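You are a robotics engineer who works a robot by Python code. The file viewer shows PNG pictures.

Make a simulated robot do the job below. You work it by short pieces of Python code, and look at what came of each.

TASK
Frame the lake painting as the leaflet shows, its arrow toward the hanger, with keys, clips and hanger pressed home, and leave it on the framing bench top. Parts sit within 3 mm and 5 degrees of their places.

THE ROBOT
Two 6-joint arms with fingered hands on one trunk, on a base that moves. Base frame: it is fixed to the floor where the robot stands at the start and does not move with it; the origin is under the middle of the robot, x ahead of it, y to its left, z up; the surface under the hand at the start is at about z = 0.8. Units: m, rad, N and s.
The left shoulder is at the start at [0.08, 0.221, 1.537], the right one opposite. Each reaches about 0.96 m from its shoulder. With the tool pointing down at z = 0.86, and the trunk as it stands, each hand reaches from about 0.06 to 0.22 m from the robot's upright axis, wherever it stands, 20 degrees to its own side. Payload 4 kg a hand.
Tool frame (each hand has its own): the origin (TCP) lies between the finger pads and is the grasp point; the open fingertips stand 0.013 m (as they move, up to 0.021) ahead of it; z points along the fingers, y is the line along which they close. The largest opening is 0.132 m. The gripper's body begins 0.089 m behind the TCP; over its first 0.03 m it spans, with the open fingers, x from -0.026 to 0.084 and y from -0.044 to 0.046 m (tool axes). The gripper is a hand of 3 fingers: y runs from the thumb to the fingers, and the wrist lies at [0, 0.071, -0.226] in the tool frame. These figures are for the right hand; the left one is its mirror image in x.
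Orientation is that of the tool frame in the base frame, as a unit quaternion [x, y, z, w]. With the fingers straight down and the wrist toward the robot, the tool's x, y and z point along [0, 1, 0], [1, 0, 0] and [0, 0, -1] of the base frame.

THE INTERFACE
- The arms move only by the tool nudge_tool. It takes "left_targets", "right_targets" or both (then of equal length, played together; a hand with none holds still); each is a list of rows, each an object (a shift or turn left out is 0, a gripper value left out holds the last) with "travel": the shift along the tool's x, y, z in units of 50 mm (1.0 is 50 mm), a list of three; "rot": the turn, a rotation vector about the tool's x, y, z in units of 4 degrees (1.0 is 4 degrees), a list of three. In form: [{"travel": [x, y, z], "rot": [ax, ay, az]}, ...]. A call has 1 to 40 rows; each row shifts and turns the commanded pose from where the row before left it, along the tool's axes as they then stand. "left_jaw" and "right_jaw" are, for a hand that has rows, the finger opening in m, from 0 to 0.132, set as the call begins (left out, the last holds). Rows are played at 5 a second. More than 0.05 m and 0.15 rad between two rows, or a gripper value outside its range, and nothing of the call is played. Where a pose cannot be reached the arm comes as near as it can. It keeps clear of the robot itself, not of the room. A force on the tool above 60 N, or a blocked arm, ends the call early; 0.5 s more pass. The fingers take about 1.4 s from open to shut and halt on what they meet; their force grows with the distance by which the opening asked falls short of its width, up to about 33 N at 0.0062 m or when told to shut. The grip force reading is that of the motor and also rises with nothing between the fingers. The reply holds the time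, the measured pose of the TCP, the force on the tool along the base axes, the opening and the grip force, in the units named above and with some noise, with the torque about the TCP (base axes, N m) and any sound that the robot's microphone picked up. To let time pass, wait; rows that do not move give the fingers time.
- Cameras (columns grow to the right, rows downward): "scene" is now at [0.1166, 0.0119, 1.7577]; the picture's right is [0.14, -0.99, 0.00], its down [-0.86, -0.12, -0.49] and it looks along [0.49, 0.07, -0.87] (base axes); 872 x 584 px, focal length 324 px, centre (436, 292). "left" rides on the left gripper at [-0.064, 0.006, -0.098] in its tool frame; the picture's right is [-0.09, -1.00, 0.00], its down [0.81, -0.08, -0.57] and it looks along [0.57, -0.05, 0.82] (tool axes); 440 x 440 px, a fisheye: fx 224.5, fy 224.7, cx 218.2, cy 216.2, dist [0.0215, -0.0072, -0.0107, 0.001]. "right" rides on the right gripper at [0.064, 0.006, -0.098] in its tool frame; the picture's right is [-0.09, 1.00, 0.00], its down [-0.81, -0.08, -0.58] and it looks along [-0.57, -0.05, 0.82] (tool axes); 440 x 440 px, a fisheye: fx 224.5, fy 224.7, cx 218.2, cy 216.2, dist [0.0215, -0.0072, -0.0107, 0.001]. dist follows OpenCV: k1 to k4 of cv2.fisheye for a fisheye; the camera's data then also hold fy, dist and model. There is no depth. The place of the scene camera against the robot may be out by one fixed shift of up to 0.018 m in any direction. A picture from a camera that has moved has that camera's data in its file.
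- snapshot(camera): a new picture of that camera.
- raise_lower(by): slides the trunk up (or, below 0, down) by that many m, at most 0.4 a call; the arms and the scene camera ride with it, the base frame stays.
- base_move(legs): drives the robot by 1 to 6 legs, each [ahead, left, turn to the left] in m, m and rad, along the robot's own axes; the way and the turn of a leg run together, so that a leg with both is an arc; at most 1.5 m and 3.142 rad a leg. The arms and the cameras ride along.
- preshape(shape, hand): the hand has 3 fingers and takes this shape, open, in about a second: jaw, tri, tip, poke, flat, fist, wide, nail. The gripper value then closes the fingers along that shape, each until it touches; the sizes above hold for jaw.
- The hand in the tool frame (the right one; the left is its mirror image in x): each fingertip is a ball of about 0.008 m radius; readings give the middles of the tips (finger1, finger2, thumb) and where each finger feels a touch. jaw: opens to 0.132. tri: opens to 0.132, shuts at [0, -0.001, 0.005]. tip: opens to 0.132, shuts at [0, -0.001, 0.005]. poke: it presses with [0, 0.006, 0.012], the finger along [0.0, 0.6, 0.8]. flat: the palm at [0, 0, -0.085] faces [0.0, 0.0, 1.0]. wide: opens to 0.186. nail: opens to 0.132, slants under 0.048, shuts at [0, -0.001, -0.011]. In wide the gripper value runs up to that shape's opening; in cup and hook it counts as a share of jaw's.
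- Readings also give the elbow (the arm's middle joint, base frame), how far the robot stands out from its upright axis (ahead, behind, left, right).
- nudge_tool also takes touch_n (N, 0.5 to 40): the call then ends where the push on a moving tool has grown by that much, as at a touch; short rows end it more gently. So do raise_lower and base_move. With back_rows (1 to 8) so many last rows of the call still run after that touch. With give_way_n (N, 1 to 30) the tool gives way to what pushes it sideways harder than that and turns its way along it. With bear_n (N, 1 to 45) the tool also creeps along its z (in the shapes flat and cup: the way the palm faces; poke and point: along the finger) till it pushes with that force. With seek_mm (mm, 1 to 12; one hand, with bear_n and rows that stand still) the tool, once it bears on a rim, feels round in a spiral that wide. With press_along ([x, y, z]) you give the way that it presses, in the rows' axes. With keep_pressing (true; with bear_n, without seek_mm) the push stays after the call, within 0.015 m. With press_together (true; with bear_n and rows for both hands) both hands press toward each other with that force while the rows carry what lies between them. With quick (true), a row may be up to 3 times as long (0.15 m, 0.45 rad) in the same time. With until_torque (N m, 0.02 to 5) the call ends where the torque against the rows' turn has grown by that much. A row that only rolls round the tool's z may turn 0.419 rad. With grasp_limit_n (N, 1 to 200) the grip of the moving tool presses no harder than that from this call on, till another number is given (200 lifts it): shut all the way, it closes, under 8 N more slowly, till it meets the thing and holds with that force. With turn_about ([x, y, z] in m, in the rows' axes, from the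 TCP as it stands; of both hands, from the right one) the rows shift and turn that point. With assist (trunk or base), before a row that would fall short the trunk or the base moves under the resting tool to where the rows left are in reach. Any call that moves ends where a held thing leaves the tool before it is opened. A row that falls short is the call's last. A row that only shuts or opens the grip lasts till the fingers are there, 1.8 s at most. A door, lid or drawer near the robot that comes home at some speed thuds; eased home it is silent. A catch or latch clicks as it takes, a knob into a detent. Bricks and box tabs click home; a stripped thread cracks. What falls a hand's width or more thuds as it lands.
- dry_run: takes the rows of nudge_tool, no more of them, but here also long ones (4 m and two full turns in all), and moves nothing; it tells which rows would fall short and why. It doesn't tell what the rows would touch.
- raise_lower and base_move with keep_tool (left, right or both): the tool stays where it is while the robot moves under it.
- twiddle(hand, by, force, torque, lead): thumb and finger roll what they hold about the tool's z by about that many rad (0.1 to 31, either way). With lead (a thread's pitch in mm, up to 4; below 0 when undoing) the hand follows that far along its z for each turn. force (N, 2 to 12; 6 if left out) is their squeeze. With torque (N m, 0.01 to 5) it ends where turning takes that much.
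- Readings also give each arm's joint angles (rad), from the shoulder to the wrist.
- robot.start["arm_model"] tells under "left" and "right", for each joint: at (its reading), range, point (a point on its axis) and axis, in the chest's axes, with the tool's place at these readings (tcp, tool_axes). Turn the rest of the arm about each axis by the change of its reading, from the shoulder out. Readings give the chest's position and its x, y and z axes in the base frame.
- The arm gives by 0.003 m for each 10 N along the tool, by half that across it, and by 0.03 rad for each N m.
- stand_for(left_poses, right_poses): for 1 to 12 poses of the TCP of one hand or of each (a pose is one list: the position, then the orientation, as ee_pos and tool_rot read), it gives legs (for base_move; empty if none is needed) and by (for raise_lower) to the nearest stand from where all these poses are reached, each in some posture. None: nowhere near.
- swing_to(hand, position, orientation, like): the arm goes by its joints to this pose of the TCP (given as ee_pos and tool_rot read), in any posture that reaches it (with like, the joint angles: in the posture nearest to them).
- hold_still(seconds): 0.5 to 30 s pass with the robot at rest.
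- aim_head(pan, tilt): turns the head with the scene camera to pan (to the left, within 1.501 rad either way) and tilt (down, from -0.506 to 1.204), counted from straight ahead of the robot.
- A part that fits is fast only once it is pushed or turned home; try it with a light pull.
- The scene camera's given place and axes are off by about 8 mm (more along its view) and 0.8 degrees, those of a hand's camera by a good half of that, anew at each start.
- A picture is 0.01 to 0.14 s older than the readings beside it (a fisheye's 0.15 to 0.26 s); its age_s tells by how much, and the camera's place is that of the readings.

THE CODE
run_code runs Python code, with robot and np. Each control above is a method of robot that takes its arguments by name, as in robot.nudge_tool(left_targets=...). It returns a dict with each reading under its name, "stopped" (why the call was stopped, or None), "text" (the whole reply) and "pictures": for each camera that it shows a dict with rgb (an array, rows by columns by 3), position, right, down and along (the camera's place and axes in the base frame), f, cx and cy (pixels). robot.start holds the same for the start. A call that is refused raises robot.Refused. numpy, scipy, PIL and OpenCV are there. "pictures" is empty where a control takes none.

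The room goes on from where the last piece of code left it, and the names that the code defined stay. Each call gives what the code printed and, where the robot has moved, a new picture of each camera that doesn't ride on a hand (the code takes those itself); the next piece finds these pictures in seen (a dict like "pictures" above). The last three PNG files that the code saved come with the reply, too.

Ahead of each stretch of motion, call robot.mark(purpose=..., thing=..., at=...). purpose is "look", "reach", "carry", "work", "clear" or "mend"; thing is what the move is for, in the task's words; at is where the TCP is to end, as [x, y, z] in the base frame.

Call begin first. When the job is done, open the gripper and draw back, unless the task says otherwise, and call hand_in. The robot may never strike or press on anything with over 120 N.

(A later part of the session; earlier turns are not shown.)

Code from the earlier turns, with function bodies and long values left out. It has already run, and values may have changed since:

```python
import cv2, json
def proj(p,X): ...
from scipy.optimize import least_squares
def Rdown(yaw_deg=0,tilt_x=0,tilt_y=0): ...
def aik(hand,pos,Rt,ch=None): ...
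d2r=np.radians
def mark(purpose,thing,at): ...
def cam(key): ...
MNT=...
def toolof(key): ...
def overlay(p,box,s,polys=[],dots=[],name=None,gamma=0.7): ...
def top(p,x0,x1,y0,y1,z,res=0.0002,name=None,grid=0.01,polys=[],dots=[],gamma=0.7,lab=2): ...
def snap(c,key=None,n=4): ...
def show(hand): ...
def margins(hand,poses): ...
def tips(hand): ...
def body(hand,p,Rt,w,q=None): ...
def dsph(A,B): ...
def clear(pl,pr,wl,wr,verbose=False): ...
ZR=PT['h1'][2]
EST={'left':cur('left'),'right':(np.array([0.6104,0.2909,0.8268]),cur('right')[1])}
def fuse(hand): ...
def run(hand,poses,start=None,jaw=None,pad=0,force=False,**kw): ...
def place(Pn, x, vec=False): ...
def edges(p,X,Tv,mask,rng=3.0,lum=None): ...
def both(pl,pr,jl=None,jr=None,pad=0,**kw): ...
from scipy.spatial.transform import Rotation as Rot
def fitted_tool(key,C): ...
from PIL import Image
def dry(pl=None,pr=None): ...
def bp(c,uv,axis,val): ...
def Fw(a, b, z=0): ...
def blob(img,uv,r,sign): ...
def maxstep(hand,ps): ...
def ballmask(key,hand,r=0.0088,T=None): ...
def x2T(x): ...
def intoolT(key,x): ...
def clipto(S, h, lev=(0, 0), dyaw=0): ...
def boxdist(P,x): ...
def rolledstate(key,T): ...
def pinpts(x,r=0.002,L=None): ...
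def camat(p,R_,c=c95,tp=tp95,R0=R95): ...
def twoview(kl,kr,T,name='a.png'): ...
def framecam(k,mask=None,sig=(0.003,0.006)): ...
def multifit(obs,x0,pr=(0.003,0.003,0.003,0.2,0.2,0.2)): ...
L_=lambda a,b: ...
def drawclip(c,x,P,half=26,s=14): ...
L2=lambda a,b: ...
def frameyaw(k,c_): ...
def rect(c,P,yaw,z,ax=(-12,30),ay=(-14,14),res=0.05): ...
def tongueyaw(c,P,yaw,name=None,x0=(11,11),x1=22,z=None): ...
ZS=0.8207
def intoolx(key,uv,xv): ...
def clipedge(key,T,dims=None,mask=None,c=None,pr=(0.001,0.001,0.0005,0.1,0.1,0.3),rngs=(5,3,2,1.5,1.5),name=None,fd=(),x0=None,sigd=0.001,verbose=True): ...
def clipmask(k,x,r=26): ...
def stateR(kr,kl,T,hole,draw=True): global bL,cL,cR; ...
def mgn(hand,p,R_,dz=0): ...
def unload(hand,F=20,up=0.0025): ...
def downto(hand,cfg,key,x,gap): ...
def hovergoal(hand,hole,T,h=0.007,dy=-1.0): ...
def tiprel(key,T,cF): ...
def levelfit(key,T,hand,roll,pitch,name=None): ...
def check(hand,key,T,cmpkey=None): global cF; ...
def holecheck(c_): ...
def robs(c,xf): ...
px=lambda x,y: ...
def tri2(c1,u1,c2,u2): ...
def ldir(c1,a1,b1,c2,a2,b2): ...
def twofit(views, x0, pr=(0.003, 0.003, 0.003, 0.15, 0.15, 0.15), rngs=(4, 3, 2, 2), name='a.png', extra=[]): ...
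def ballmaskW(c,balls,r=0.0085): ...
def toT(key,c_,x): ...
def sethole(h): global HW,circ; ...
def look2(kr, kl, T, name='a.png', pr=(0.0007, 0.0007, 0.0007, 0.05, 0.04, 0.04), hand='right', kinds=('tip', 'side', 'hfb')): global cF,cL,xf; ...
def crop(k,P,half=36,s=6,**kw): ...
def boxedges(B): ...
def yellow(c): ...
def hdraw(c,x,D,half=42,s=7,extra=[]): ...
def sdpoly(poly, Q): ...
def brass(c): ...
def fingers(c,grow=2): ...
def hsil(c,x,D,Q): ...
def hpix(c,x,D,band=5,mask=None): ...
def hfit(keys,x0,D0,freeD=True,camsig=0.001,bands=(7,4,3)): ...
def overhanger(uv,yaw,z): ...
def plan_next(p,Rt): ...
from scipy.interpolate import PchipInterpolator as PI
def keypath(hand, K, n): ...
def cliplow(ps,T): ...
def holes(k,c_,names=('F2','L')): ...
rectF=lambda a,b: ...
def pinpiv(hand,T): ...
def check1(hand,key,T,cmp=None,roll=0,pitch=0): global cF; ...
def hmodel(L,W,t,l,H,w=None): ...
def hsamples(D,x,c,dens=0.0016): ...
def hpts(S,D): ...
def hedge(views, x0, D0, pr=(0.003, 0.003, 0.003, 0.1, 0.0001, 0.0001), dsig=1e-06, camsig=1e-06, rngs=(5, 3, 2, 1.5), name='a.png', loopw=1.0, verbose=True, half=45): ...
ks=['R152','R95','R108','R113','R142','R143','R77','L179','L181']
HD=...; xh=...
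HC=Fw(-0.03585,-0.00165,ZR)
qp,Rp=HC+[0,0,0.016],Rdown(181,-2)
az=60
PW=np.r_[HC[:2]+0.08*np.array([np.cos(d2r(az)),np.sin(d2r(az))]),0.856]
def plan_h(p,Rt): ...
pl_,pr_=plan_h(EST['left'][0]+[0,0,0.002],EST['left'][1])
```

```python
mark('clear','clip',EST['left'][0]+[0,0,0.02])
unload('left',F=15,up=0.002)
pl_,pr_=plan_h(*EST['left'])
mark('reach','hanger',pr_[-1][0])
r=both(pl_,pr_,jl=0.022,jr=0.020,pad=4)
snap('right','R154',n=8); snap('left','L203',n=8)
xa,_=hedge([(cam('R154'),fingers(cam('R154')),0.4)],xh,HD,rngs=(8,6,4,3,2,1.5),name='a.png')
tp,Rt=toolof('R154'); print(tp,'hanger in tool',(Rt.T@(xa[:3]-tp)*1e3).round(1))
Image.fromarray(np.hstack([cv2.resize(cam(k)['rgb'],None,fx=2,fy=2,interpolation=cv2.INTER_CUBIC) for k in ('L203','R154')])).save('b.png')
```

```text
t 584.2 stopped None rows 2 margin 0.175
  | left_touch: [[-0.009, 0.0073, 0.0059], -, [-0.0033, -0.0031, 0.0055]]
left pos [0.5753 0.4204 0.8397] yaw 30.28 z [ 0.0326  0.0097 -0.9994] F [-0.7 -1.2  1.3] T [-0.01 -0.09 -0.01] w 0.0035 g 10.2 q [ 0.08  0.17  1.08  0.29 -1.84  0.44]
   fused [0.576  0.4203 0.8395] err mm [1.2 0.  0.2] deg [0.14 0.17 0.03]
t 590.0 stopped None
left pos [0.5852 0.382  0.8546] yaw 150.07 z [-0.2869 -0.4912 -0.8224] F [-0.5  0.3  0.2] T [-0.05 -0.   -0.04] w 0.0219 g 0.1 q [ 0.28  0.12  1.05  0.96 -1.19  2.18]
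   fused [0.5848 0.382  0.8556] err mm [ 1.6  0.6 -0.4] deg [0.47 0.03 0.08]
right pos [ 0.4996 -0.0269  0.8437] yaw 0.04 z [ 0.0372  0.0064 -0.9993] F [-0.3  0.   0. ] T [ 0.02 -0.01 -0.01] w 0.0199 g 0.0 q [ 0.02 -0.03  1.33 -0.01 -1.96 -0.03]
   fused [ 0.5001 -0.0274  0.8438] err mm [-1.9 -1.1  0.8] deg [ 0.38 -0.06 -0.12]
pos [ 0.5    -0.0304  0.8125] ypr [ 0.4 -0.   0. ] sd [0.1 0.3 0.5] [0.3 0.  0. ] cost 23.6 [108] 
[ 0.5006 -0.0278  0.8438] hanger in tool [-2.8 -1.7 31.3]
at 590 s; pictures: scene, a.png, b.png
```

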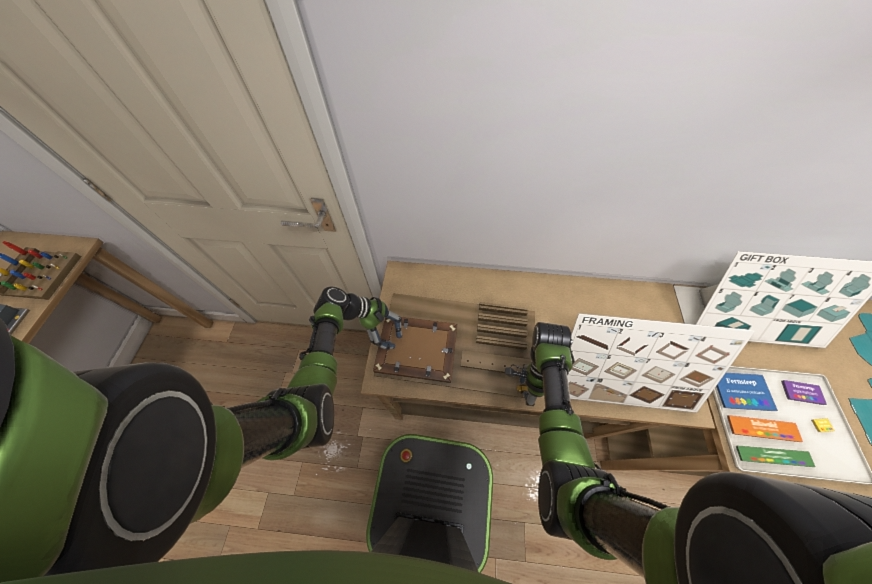

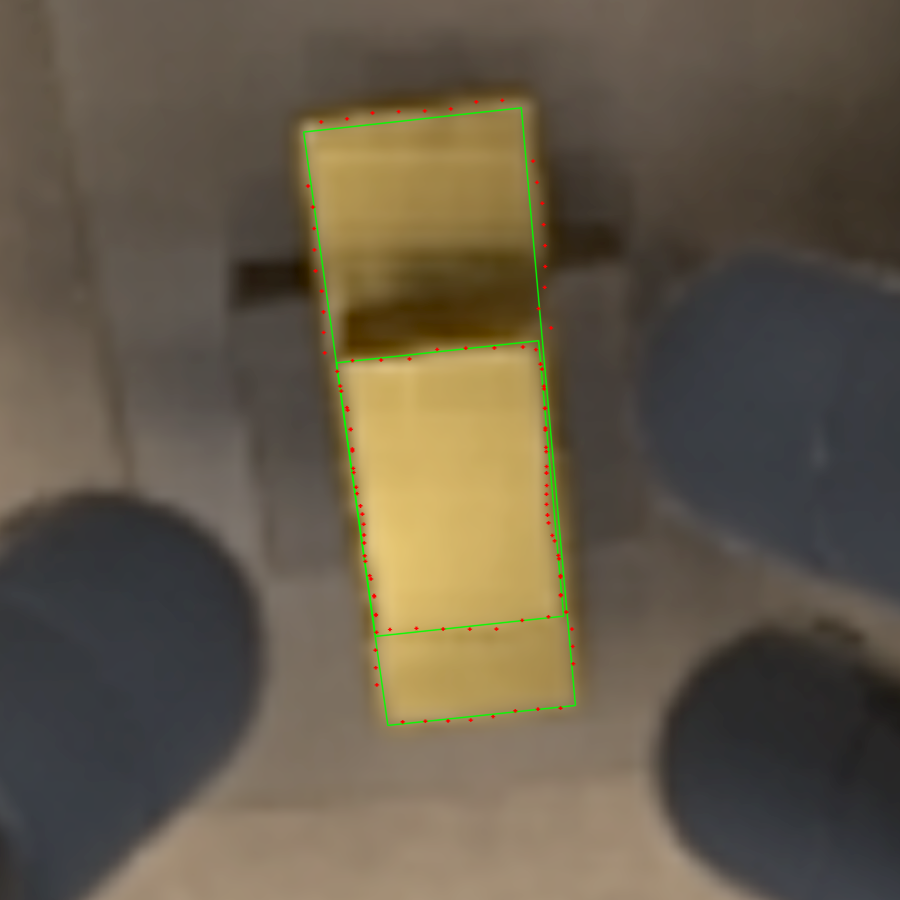

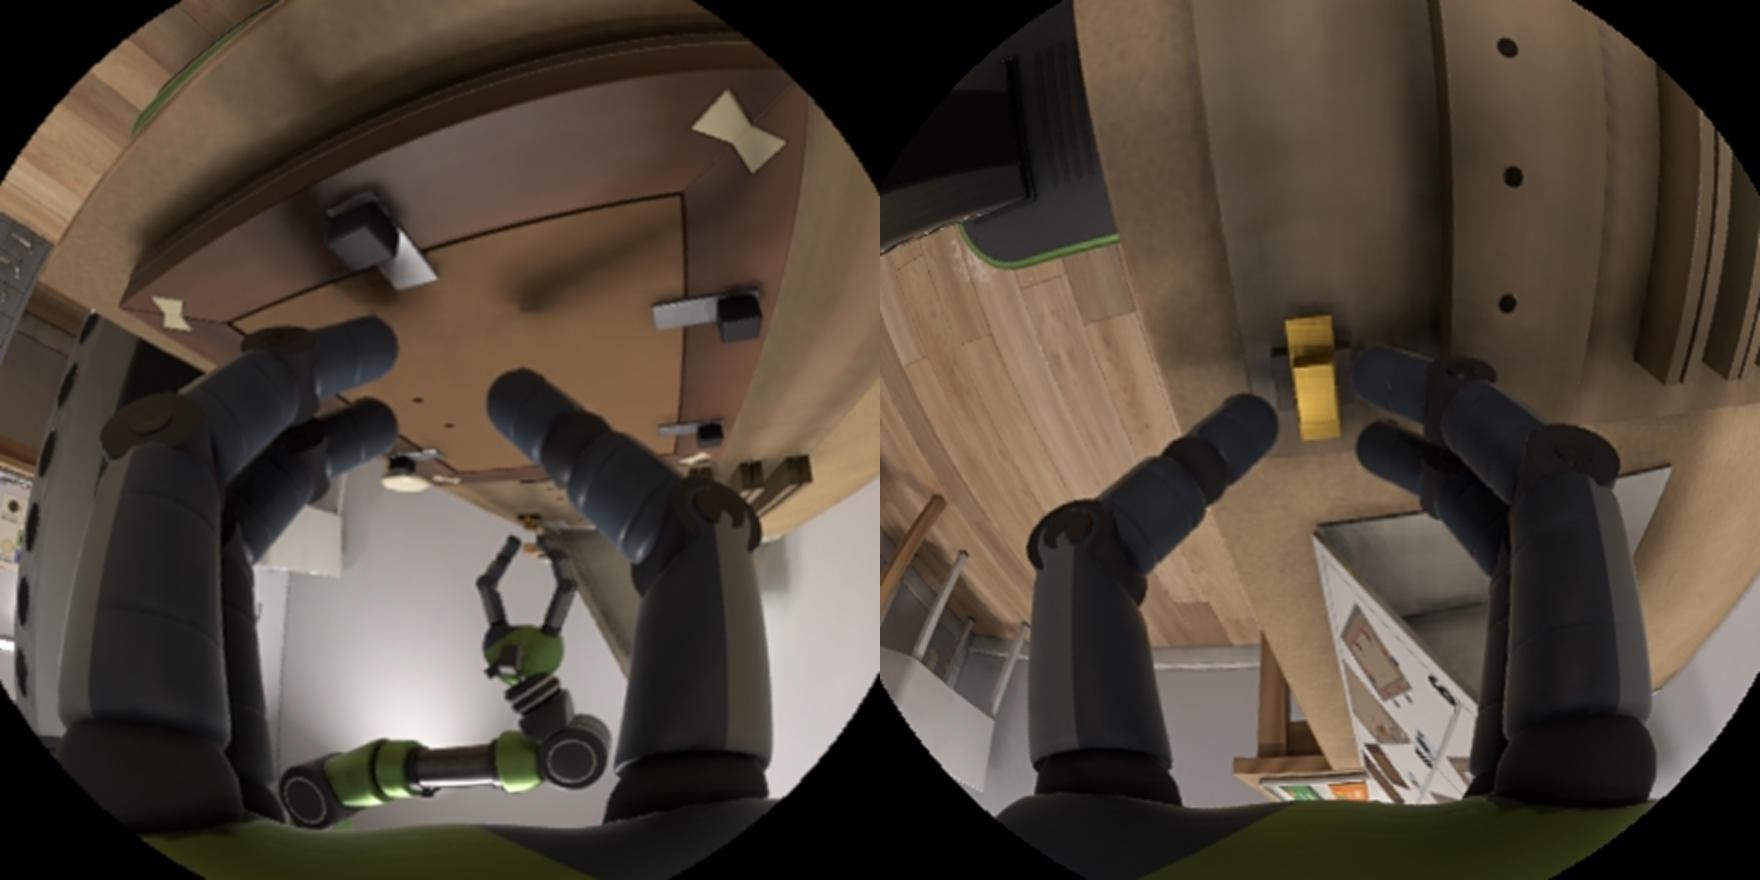

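```python
def movecam(c,d,w):
    c=dict(c); D=Rot.from_rotvec(w).as_matrix(); c['position']=c['position']+d
    for k in ('right','down','along'): c[k]=D@c[k]
    return c
SH=lambda i,u0=0.5625,v0=-0.0405,sp=0.038,a=0:np.array([u0+a*i,v0+sp*i,ZS])
ks=['R154','R152','R153']; HO={}
for k in ks:
    c=cam(k); HO[k]=[]
    for i in range(3):
        uv=proj(c,SH(i)); D=np.linalg.norm(SH(i)-c['position']); q=blob(c['rgb'],uv,225*0.003/D+4.5,-1); q=blob(c['rgb'],q,225*0.003/D+2.2,-1); HO[k].append(q)
    print(k,np.array([bp(c,q,2,ZS)[:2] for q in HO[k]]).round(4).tolist())
def bundle(x0,D0,ks,rngs=(3,2,1.5,1.5),dsig=np.array([1,1,0.2,1,1,1])*1e-3):
    n=len(ks); z=np.zeros(4+6+3+6*n); pr=np.r_[[0.005]*3,0.1,dsig,0.003,0.003,0.0005,np.tile([0.002]*3+[0.004]*3,n)]
    def un(z): return x0+np.r_[z[:4],0,0],D0+z[4:10],[movecam(cam(k),z[13+6*i:16+6*i],z[16+6*i:19+6*i]) for i,k in enumerate(ks)]
    for it,rng in enumerate((None,)+rngs):
        x,D,C=un(z); O=[]
        for k,c in zip(ks,C):
            if rng is None:
                xx,_=hedge([(cam(k),fingers(cam(k)),0.4)],x0,D0,rngs=(8,6,4,3,2),name=None,verbose=False); c=cam(k)
            else: xx=x
            m=fingers(c); S=hsamples(D,xx,c); P,Tv=hpts(S,D); q,nr,g,ok=edges(c,place(P,xx),place(Tv,xx,True),m,rng or 2); O.append((S[ok],q[ok],nr[ok],(np.clip(g/20,0.4,1.2)/0.4)[ok]))
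        def f(z):
            x,D,C=un(z); r=np.concatenate([((proj(c,place(hpts(S,D)[0],x))-q)*nr).sum(1)*w for c,(S,q,nr,w) in zip(C,O)]); r=np.sign(r)*np.sqrt(2*1.2**2*np.log1p(0.5*(r/1.2)**2)+1e-18)
            h=[(proj(c,SH(i,0.5625+z[10],-0.0405+z[11],0.038,z[12]))-HO[k][i])/0.25 for k,c in zip(ks,C) if k in HO for i in range(3)]
            return np.r_[r*0.5,np.concatenate(h),z/pr]
        sol=least_squares(f,z,x_scale=pr,max_nfev=25); z=sol.x
    x,D,C=un(z); sd=np.sqrt(np.diag(np.linalg.inv(sol.jac.T@sol.jac))); print(x.round(4),np.degrees(x[3]).round(1),'sd',(sd[:3]*1e3).round(2),(D*1e3).round(1),'cams',(z[13:].reshape(-1,6)*1e3).round(1).tolist()); return x,D,C
xb,Db,Cb=bundle(np.r_[0.501,-0.028,0.8135,0,0,0],HD,['R154','R152'])
tpf,Rtf=fitted_tool('R154',{'R154':Cb[0]}); print('in tool',(Rtf.T@(xb[:3]-tpf)*1e3).round(1))
hedge([(c,fingers(c),0.4) for c in Cb],xb,Db,pr=(1e-5,)*6,rngs=(1.5,))
```

```text
R154 [[0.5553, -0.0468], [0.5599, -0.0055], [0.56, 0.0323]]
R152 [[0.561, -0.0406], [0.5607, -0.003], [0.5605, 0.0345]]
R153 [[0.5606, -0.0418], [0.5603, -0.0043], [0.5601, 0.0331]]
[ 0.5041 -0.0215  0.8246  0.0184  0.      0.    ] 1.1 sd [1.27 1.27 0.44] [38.6 11.2  1.2 18.8  9.7 10.3] cams [[2.7, 0.5, -3.9, 1.0, 0.1, 21.7], [-1.7, -1.2, 0.4, 5.1, -0.6, -18.4]]
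in tool [ 5.6 -0.9 15.3]
pos [ 0.5041 -0.0215  0.8246] ypr [1.1 0.  0. ] sd [0. 0. 0.] [0. 0. 0.] cost 32.9 [93, 54]
at 590 s; pictures: a.png
```

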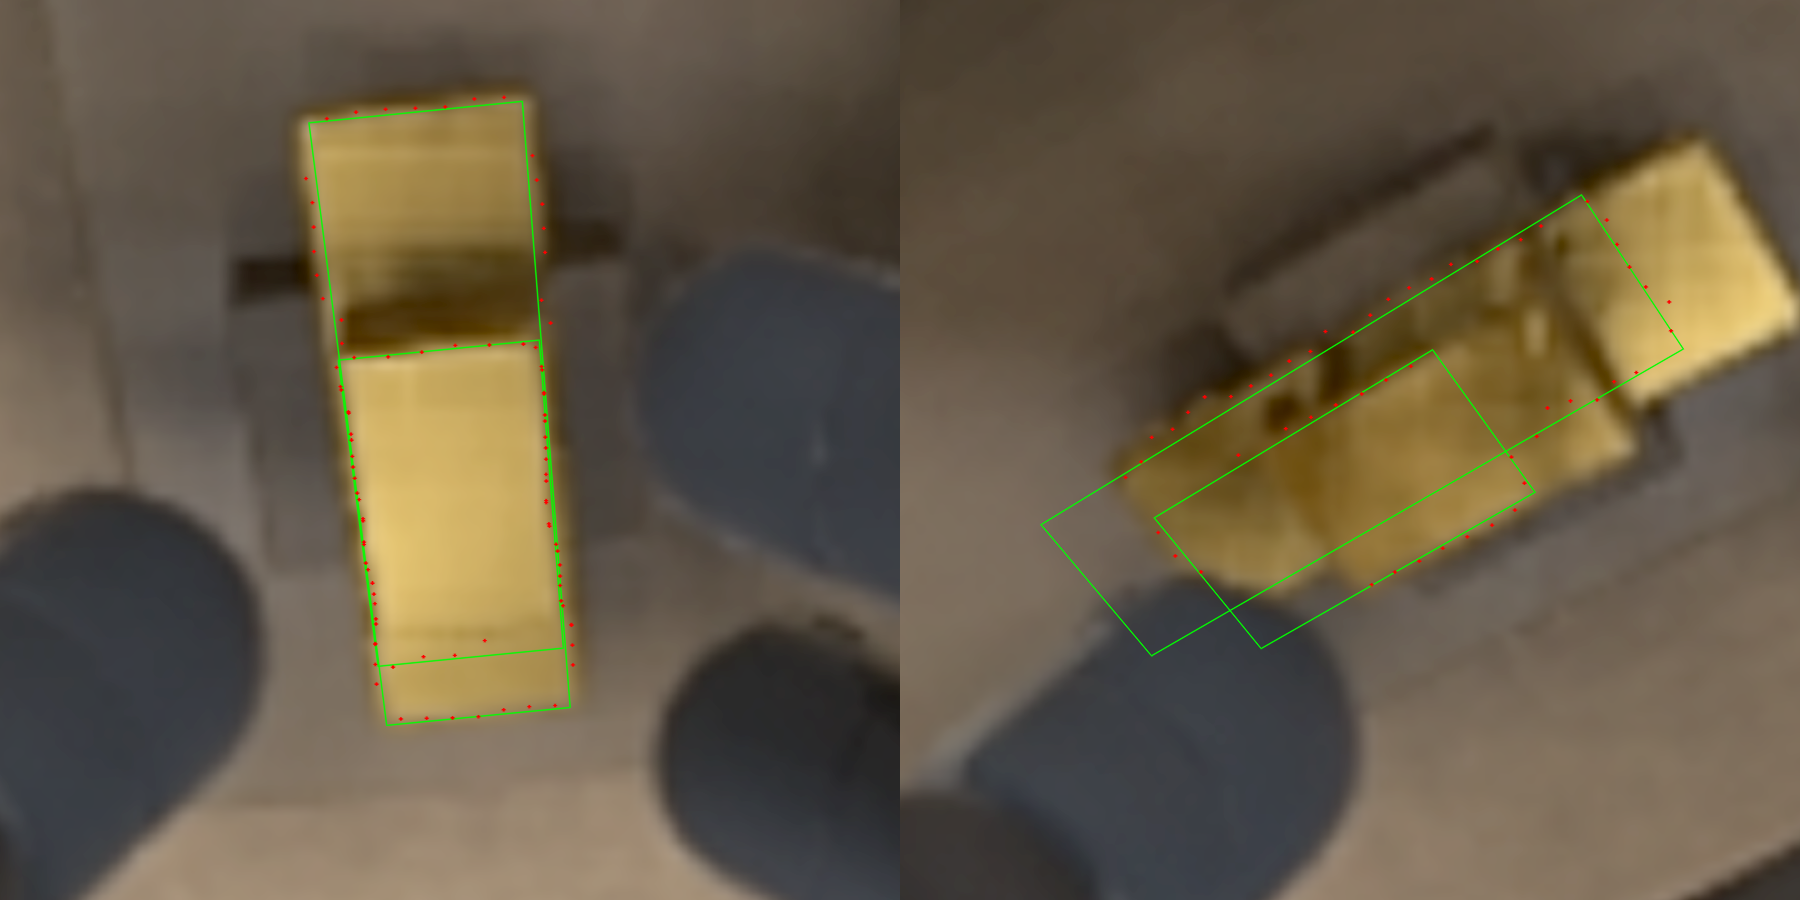

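```python
def sholes(k,idx,off=(0,0)):
    c=cam(k); o={}
    for i in idx:
        P=SH(i,0.5605+off[0],-0.0405+off[1]); uv=proj(c,P); D=np.linalg.norm(P-c['position']); q=blob(c['rgb'],uv,225*0.003/D+4.5,-1); o[i]=blob(c['rgb'],q,225*0.003/D+2.2,-1)
    print(k,np.array([bp(c,q,2,ZS)[:2] for q in o.values()]).round(4).tolist()); return o
HO={'R154':sholes('R154',(1,2,3),(0,-0.003)),'R152':sholes('R152',(0,1,2)),'R142':sholes('R142',(1,2))}
def bundle(x0,D0,ks,rngs=(3,2,1.5,1.5),dsig=np.array([1,1,0.2,1,1,1])*1e-3):
    n=len(ks); z=np.zeros(4+6+4+6*n); pr=np.r_[[0.005]*3,0.1,dsig,0.003,0.003,0.0005,0.0003,np.tile([0.0015]*3+[0.004]*3,n)]
    def un(z): return x0+np.r_[z[:4],0,0],D0+z[4:10],[movecam(cam(k),z[14+6*i:17+6*i],z[17+6*i:20+6*i]) for i,k in enumerate(ks)]
    for it,rng in enumerate((None,)+rngs):
        x,D,C=un(z); O=[]
        for k,c in zip(ks,C):
            if rng is None:
                xx,_=hedge([(cam(k),fingers(cam(k)),0.4)],x0,D0,rngs=(8,6,4,3,2),name=None,verbose=False); c=cam(k)
            else: xx=x
            m=fingers(c); S=hsamples(D,xx,c); P,Tv=hpts(S,D); q,nr,g,ok=edges(c,place(P,xx),place(Tv,xx,True),m,rng or 2); O.append((S[ok],q[ok],nr[ok],(np.clip(g/20,0.4,1.2)/0.4)[ok]))
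        def f(z):
            x,D,C=un(z); r=np.concatenate([((proj(c,place(hpts(S,D)[0],x))-q)*nr).sum(1)*w for c,(S,q,nr,w) in zip(C,O)]); r=np.sign(r)*np.sqrt(2*1.2**2*np.log1p(0.5*(r/1.2)**2)+1e-18)
            h=[(proj(c,SH(i,0.5605+z[10],-0.0405+z[11],0.038+z[13],z[12]))-uv)/0.25 for k,c in zip(ks,C) if k in HO for i,uv in HO[k].items()]
            return np.r_[r*0.5,np.concatenate(h),z/pr]
        sol=least_squares(f,z,x_scale=pr,max_nfev=25); z=sol.x
    x,D,C=un(z); sd=np.sqrt(np.diag(np.linalg.inv(sol.jac.T@sol.jac))); print(x.round(4),np.degrees(x[3]).round(1),'sd',(sd[:3]*1e3).round(2),(D*1e3).round(1),'strip',(z[10:14]*1e3).round(2),'cams',(z[14:].reshape(-1,6)*1e3).round(1).tolist()); return x,D,C
xb,Db,Cb=bundle(np.r_[0.501,-0.028,0.8135,0,0,0],HD,['R154','R152','R142'])
tpf,Rtf=fitted_tool('R154',{'R154':Cb[0]}); print('in tool',(Rtf.T@(xb[:3]-tpf)*1e3).round(1))
hedge([(c,fingers(c),0.4) for c in Cb],xb,Db,pr=(1e-5,)*6,rngs=(1.5,))
```

```text
R154 [[0.5599, -0.0055], [0.56, 0.0323], [0.56, 0.0703]]
R152 [[0.561, -0.0406], [0.5607, -0.003], [0.5605, 0.0345]]
R142 [[0.5605, -0.0027], [0.5599, 0.0357]]
[ 0.5008 -0.0267  0.8159  0.0028  0.      0.    ] 0.2 sd [0.91 0.87 0.36] [42.8 12.9  1.3 19.1  8.8 11.5] strip [ 0.12 -0.92 -0.17 -0.15] cams [[0.5, 2.0, -0.3, -2.0, 0.1, 3.2], [-0.5, -1.2, 0.4, 2.4, -1.2, -0.1], [0.1, -0.7, 0.3, -4.2, 1.0, -2.1]]
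in tool [-0.9 -1.4 27.7]
pos [ 0.5008 -0.0267  0.8159] ypr [0.2 0.  0. ] sd [0. 0. 0.] [0. 0. 0.] cost 41.8 [104, 85, 68]
at 590 s; pictures: a.png
```

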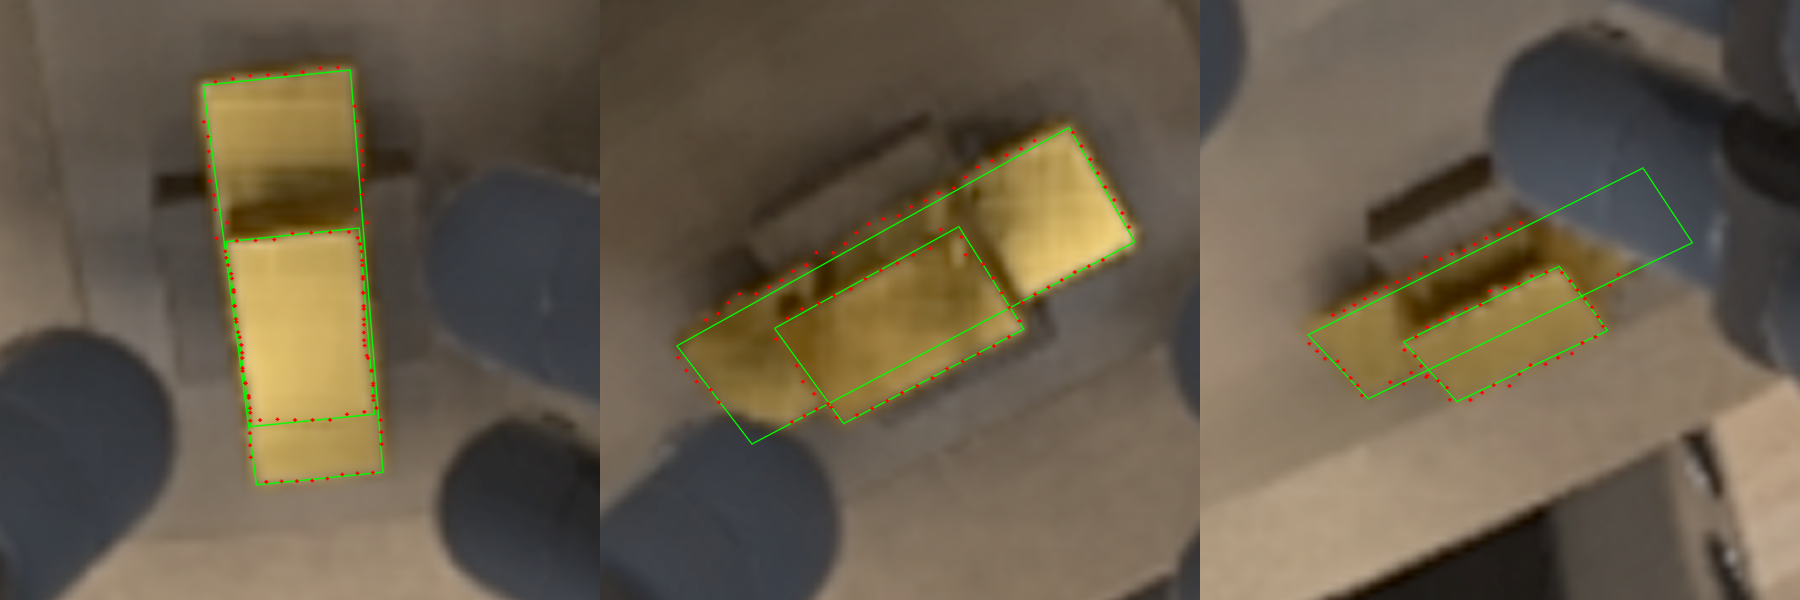

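```python
def blockpolys(c,x,zb,a=0.0118,b=0.0102):
    B=np.array([[x[0]+sx*a,x[1]+sy*b,z] for z in(zb,x[2]) for sx,sy in((1,1),(1,-1),(-1,-1),(-1,1))]); return [proj(c,e) for e in boxedges(B)]
I=[]
for c in Cb:
    uv=proj(c,xb[:3]); h=42; box=(uv[0]-h,uv[1]-h,uv[0]+h,uv[1]+h); I.append(cv2.resize(overlay(c,box,7.5,polys=blockpolys(c,xb,xb[2]-0.006),gamma=0.6),(630,630)))
Image.fromarray(np.hstack(I)).save('a.png')
ims=[top(c,0.465,0.60,-0.075,0.0,0.8095,res=0.00015,grid=0.01,gamma=0.5) for c in Cb]
Image.fromarray(np.hstack(ims)).save('b.png')
```

```text
at 590 s; pictures: a.png, b.png
```

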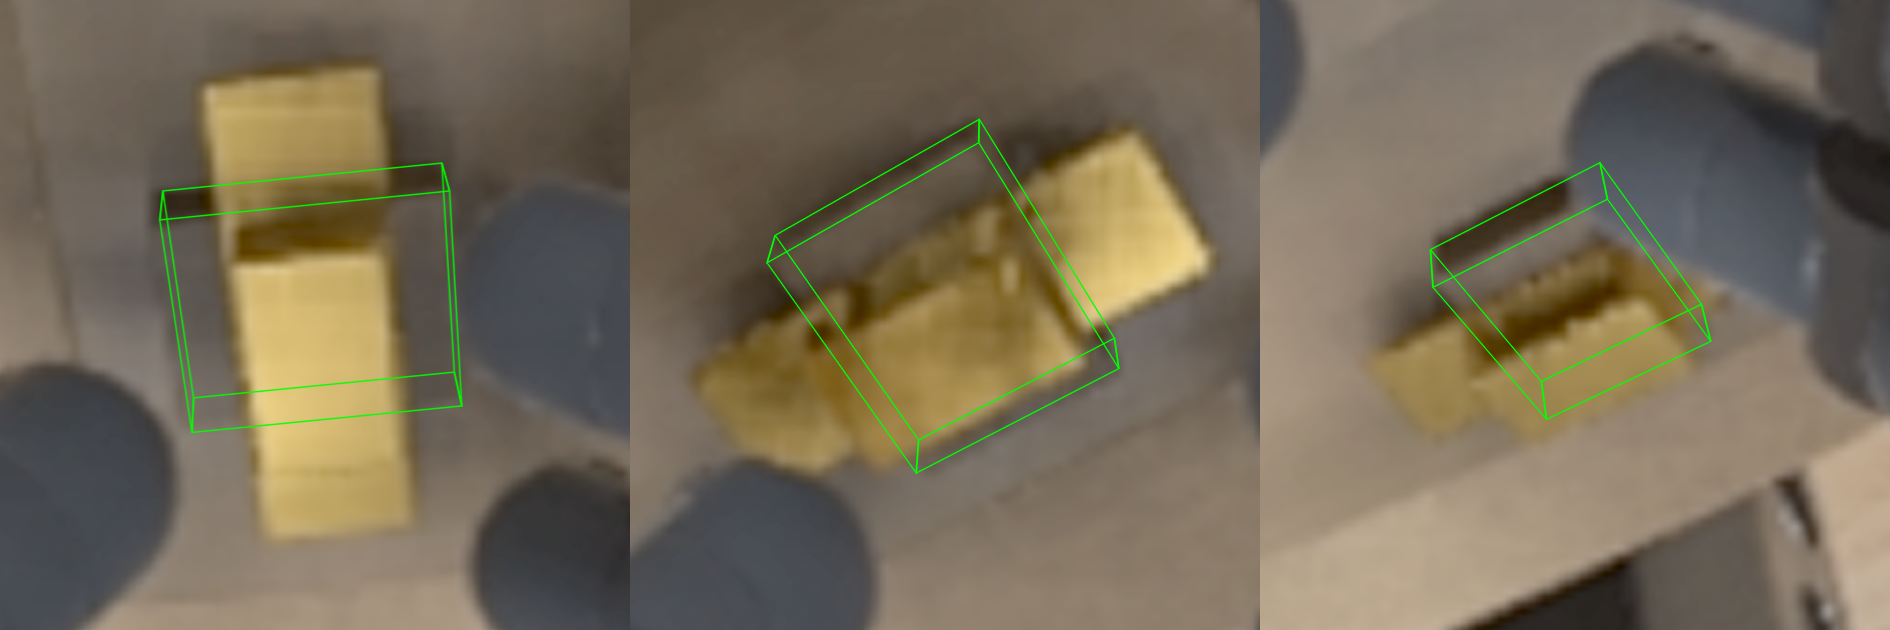

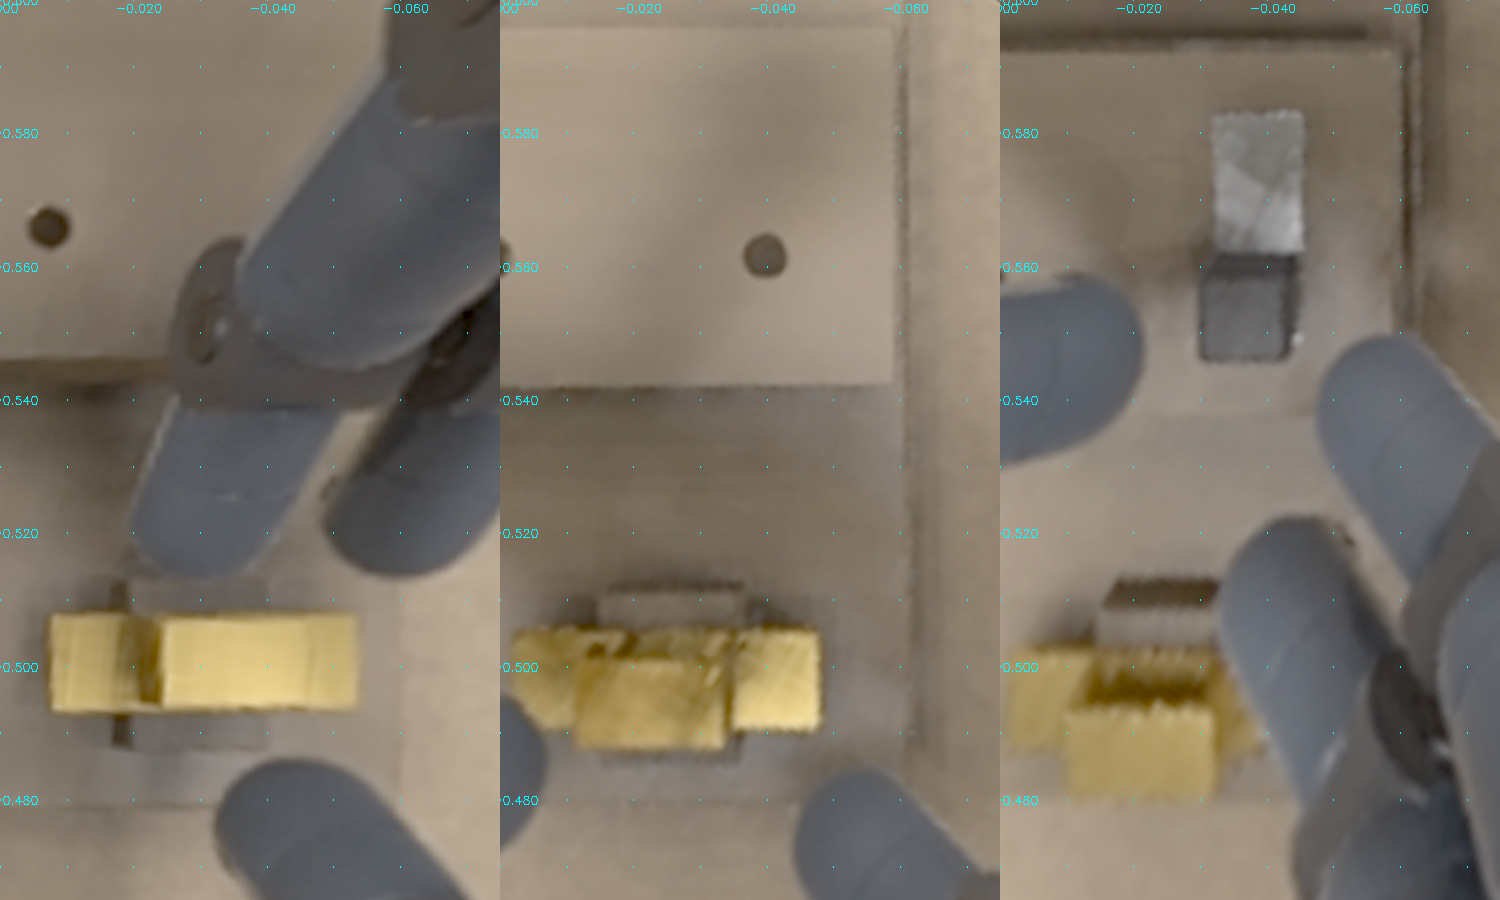

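```python
show('right'); show('left'); print(tips('right'))
cR=snap('right','R155'); cL=snap('left','L204'); cS=snap('scene','S64',2)
Image.fromarray(np.hstack([cv2.resize(cR['rgb'],(880,880),interpolation=cv2.INTER_CUBIC),cv2.resize(cL['rgb'],(880,880),interpolation=cv2.INTER_CUBIC)])).save('a.png')
Image.fromarray(cv2.resize(cS['rgb'],None,fx=2,fy=2,interpolation=cv2.INTER_CUBIC)).save('b.png')
```

```text
right pos [ 0.4996 -0.0269  0.8437] yaw 0.04 z [ 0.0372  0.0064 -0.9993] F [-0.3  0.   0. ] T [ 0.02 -0.01 -0.01] w 0.0199 g 0.0 q [ 0.02 -0.03  1.33 -0.01 -1.96 -0.03]
left pos [0.5852 0.382  0.8546] yaw 150.07 z [-0.2869 -0.4912 -0.8224] F [-0.5  0.3  0.2] T [-0.05 -0.   -0.04] w 0.0219 g 0.1 q [ 0.28  0.12  1.05  0.96 -1.19  2.18]
[[ 0.0121  0.0176  0.0056]
 [-0.0113  0.0186  0.0049]
 [ 0.0003 -0.0192  0.0045]]
at 590 s; pictures: a.png, b.png
```

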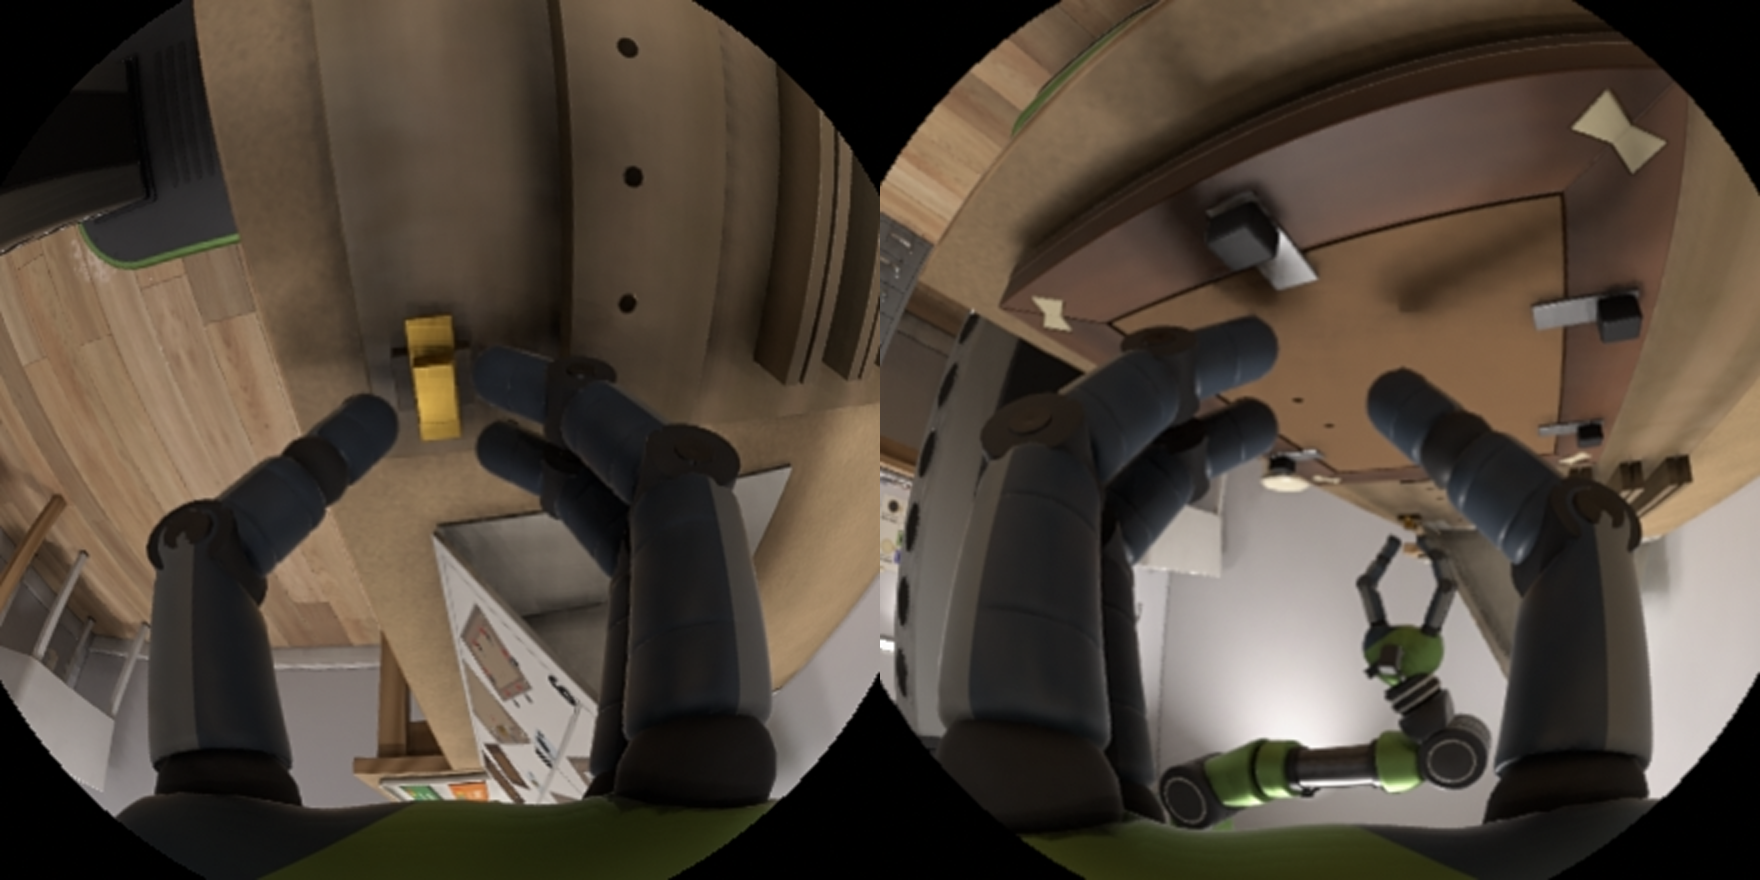

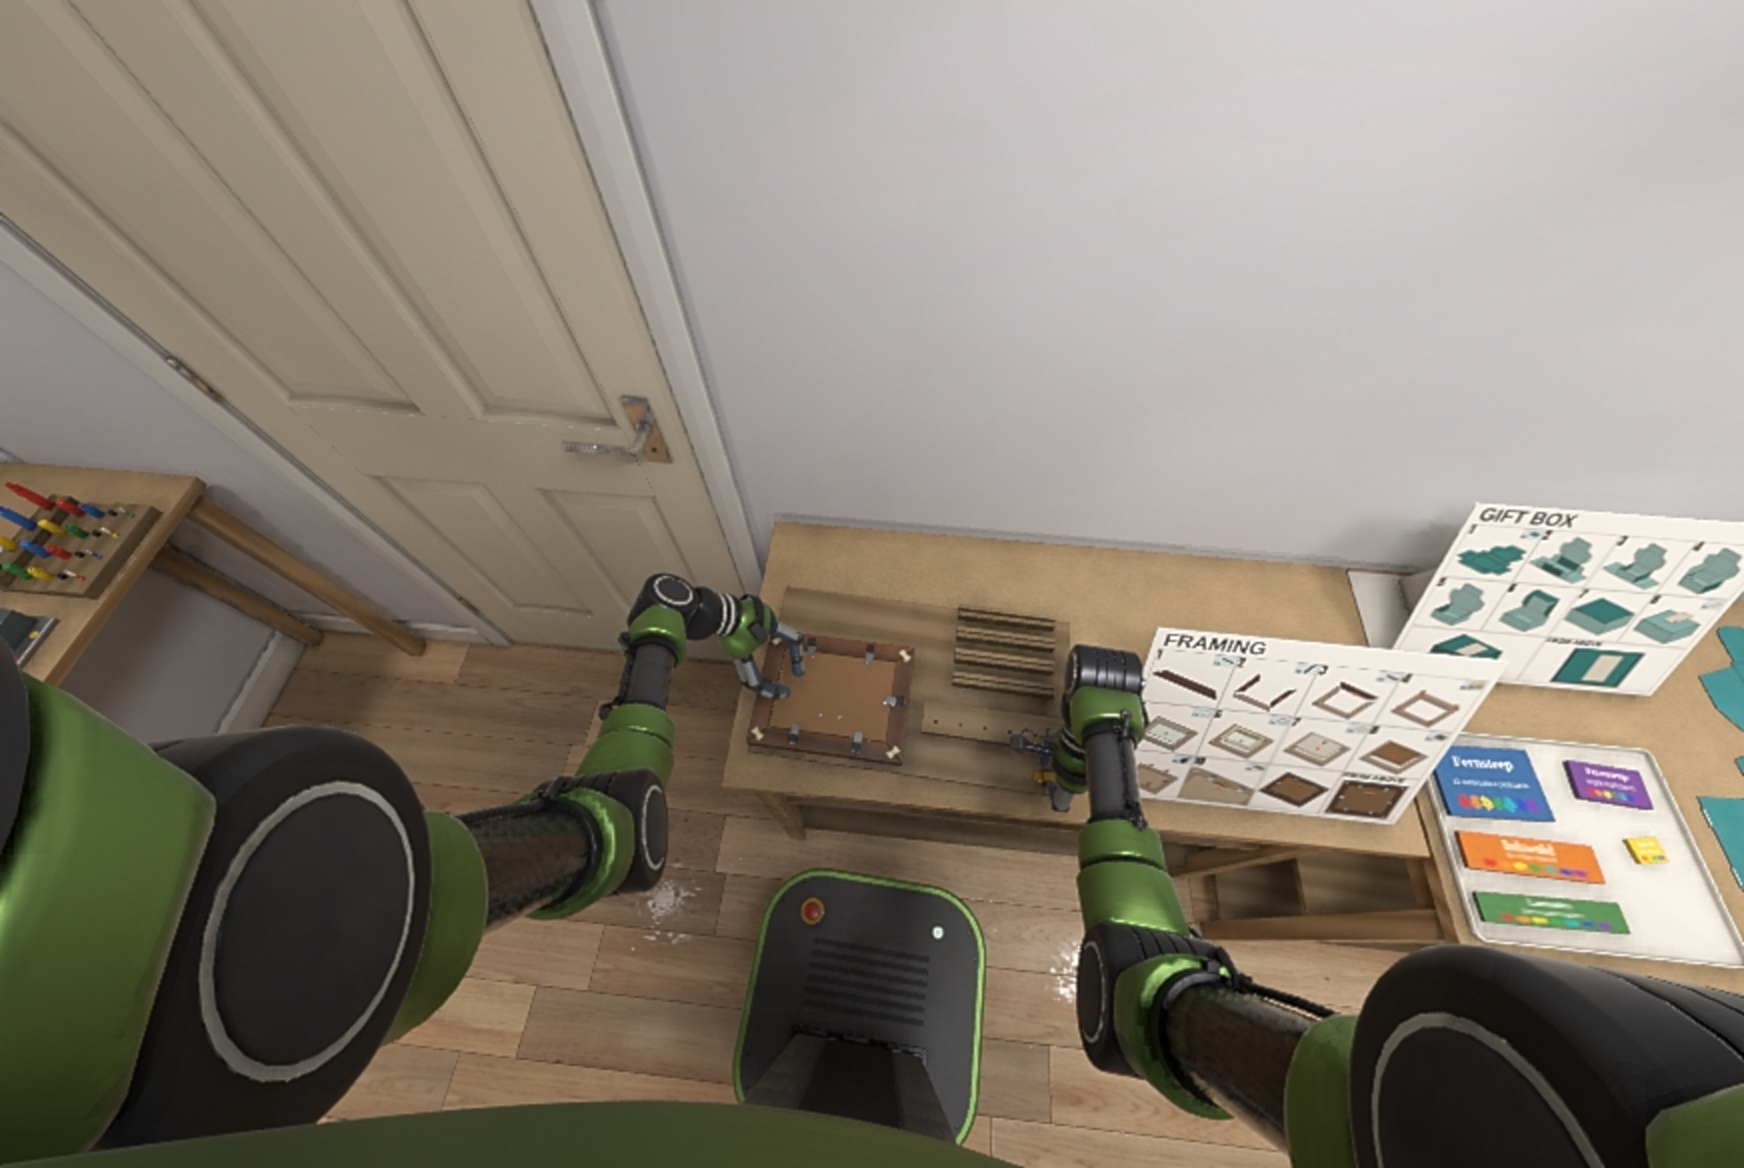

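```python
p,Rt=EST['right']; pf,Rf=fuse('right'); print(p,pf)
tgt=p+Rt@[-0.0006,-0.0004,0.0141]
mark('reach','hanger',tgt)
P=[(p+(tgt-p)*f,Rt) for f in (0.3,0.6,0.82,0.94,1.0)]
r=run('right',P,pad=3,touch_n=3)
cR=snap('right','R156'); cL=snap('left','L205')
x0=np.array([0.5008,-0.0267,0.8155,np.radians(0.2),0,0])
m=ballmask('R156','right')
x,D=hedge([(cR,m,1.0)],x0,Db,name='a.png')
print(intoolT('R156',x)[0]*1e3)
x,D=hedge([(cR,m,1.0)],x0,HD,name='b.png')
print(intoolT('R156',x)[0]*1e3); print(tips('right'))
```

```text
[ 0.5007 -0.027   0.8435] [ 0.5001 -0.0274  0.8438]
t 591.7 stopped None rows 8 margin 0.065
right pos [ 0.5006 -0.0268  0.831 ] yaw 0.04 z [ 0.0372  0.0064 -0.9993] F [ 0.2 -0.1  0.2] T [-0.03  0.06 -0.01] w 0.0199 g 0.0 q [ 0.02 -0.02  1.27 -0.01 -1.92 -0.03]
   fused [ 0.5008 -0.0272  0.8308] err mm [-0.   0.3  1.4] deg [ 0.02 -0.05  0.01]
pos [ 0.5004 -0.028   0.8169] ypr [ 0.4 -0.   0. ] sd [0.1 0.5 0.9] [0.6 0.  0. ] cost 5.4 [104] 
[-0.4035 -1.0866 13.6444]
pos [ 0.5003 -0.0292  0.8149] ypr [0.4 0.  0. ] sd [0.1 0.5 1. ] [0.6 0.  0. ] cost 6.8 [108] 
[-1.6222 -1.1926 15.5905]
[[ 0.0121  0.0176  0.0056]
 [-0.0113  0.0186  0.0049]
 [ 0.0003 -0.0192  0.0045]]
at 592 s; pictures: scene, a.png, b.png
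```

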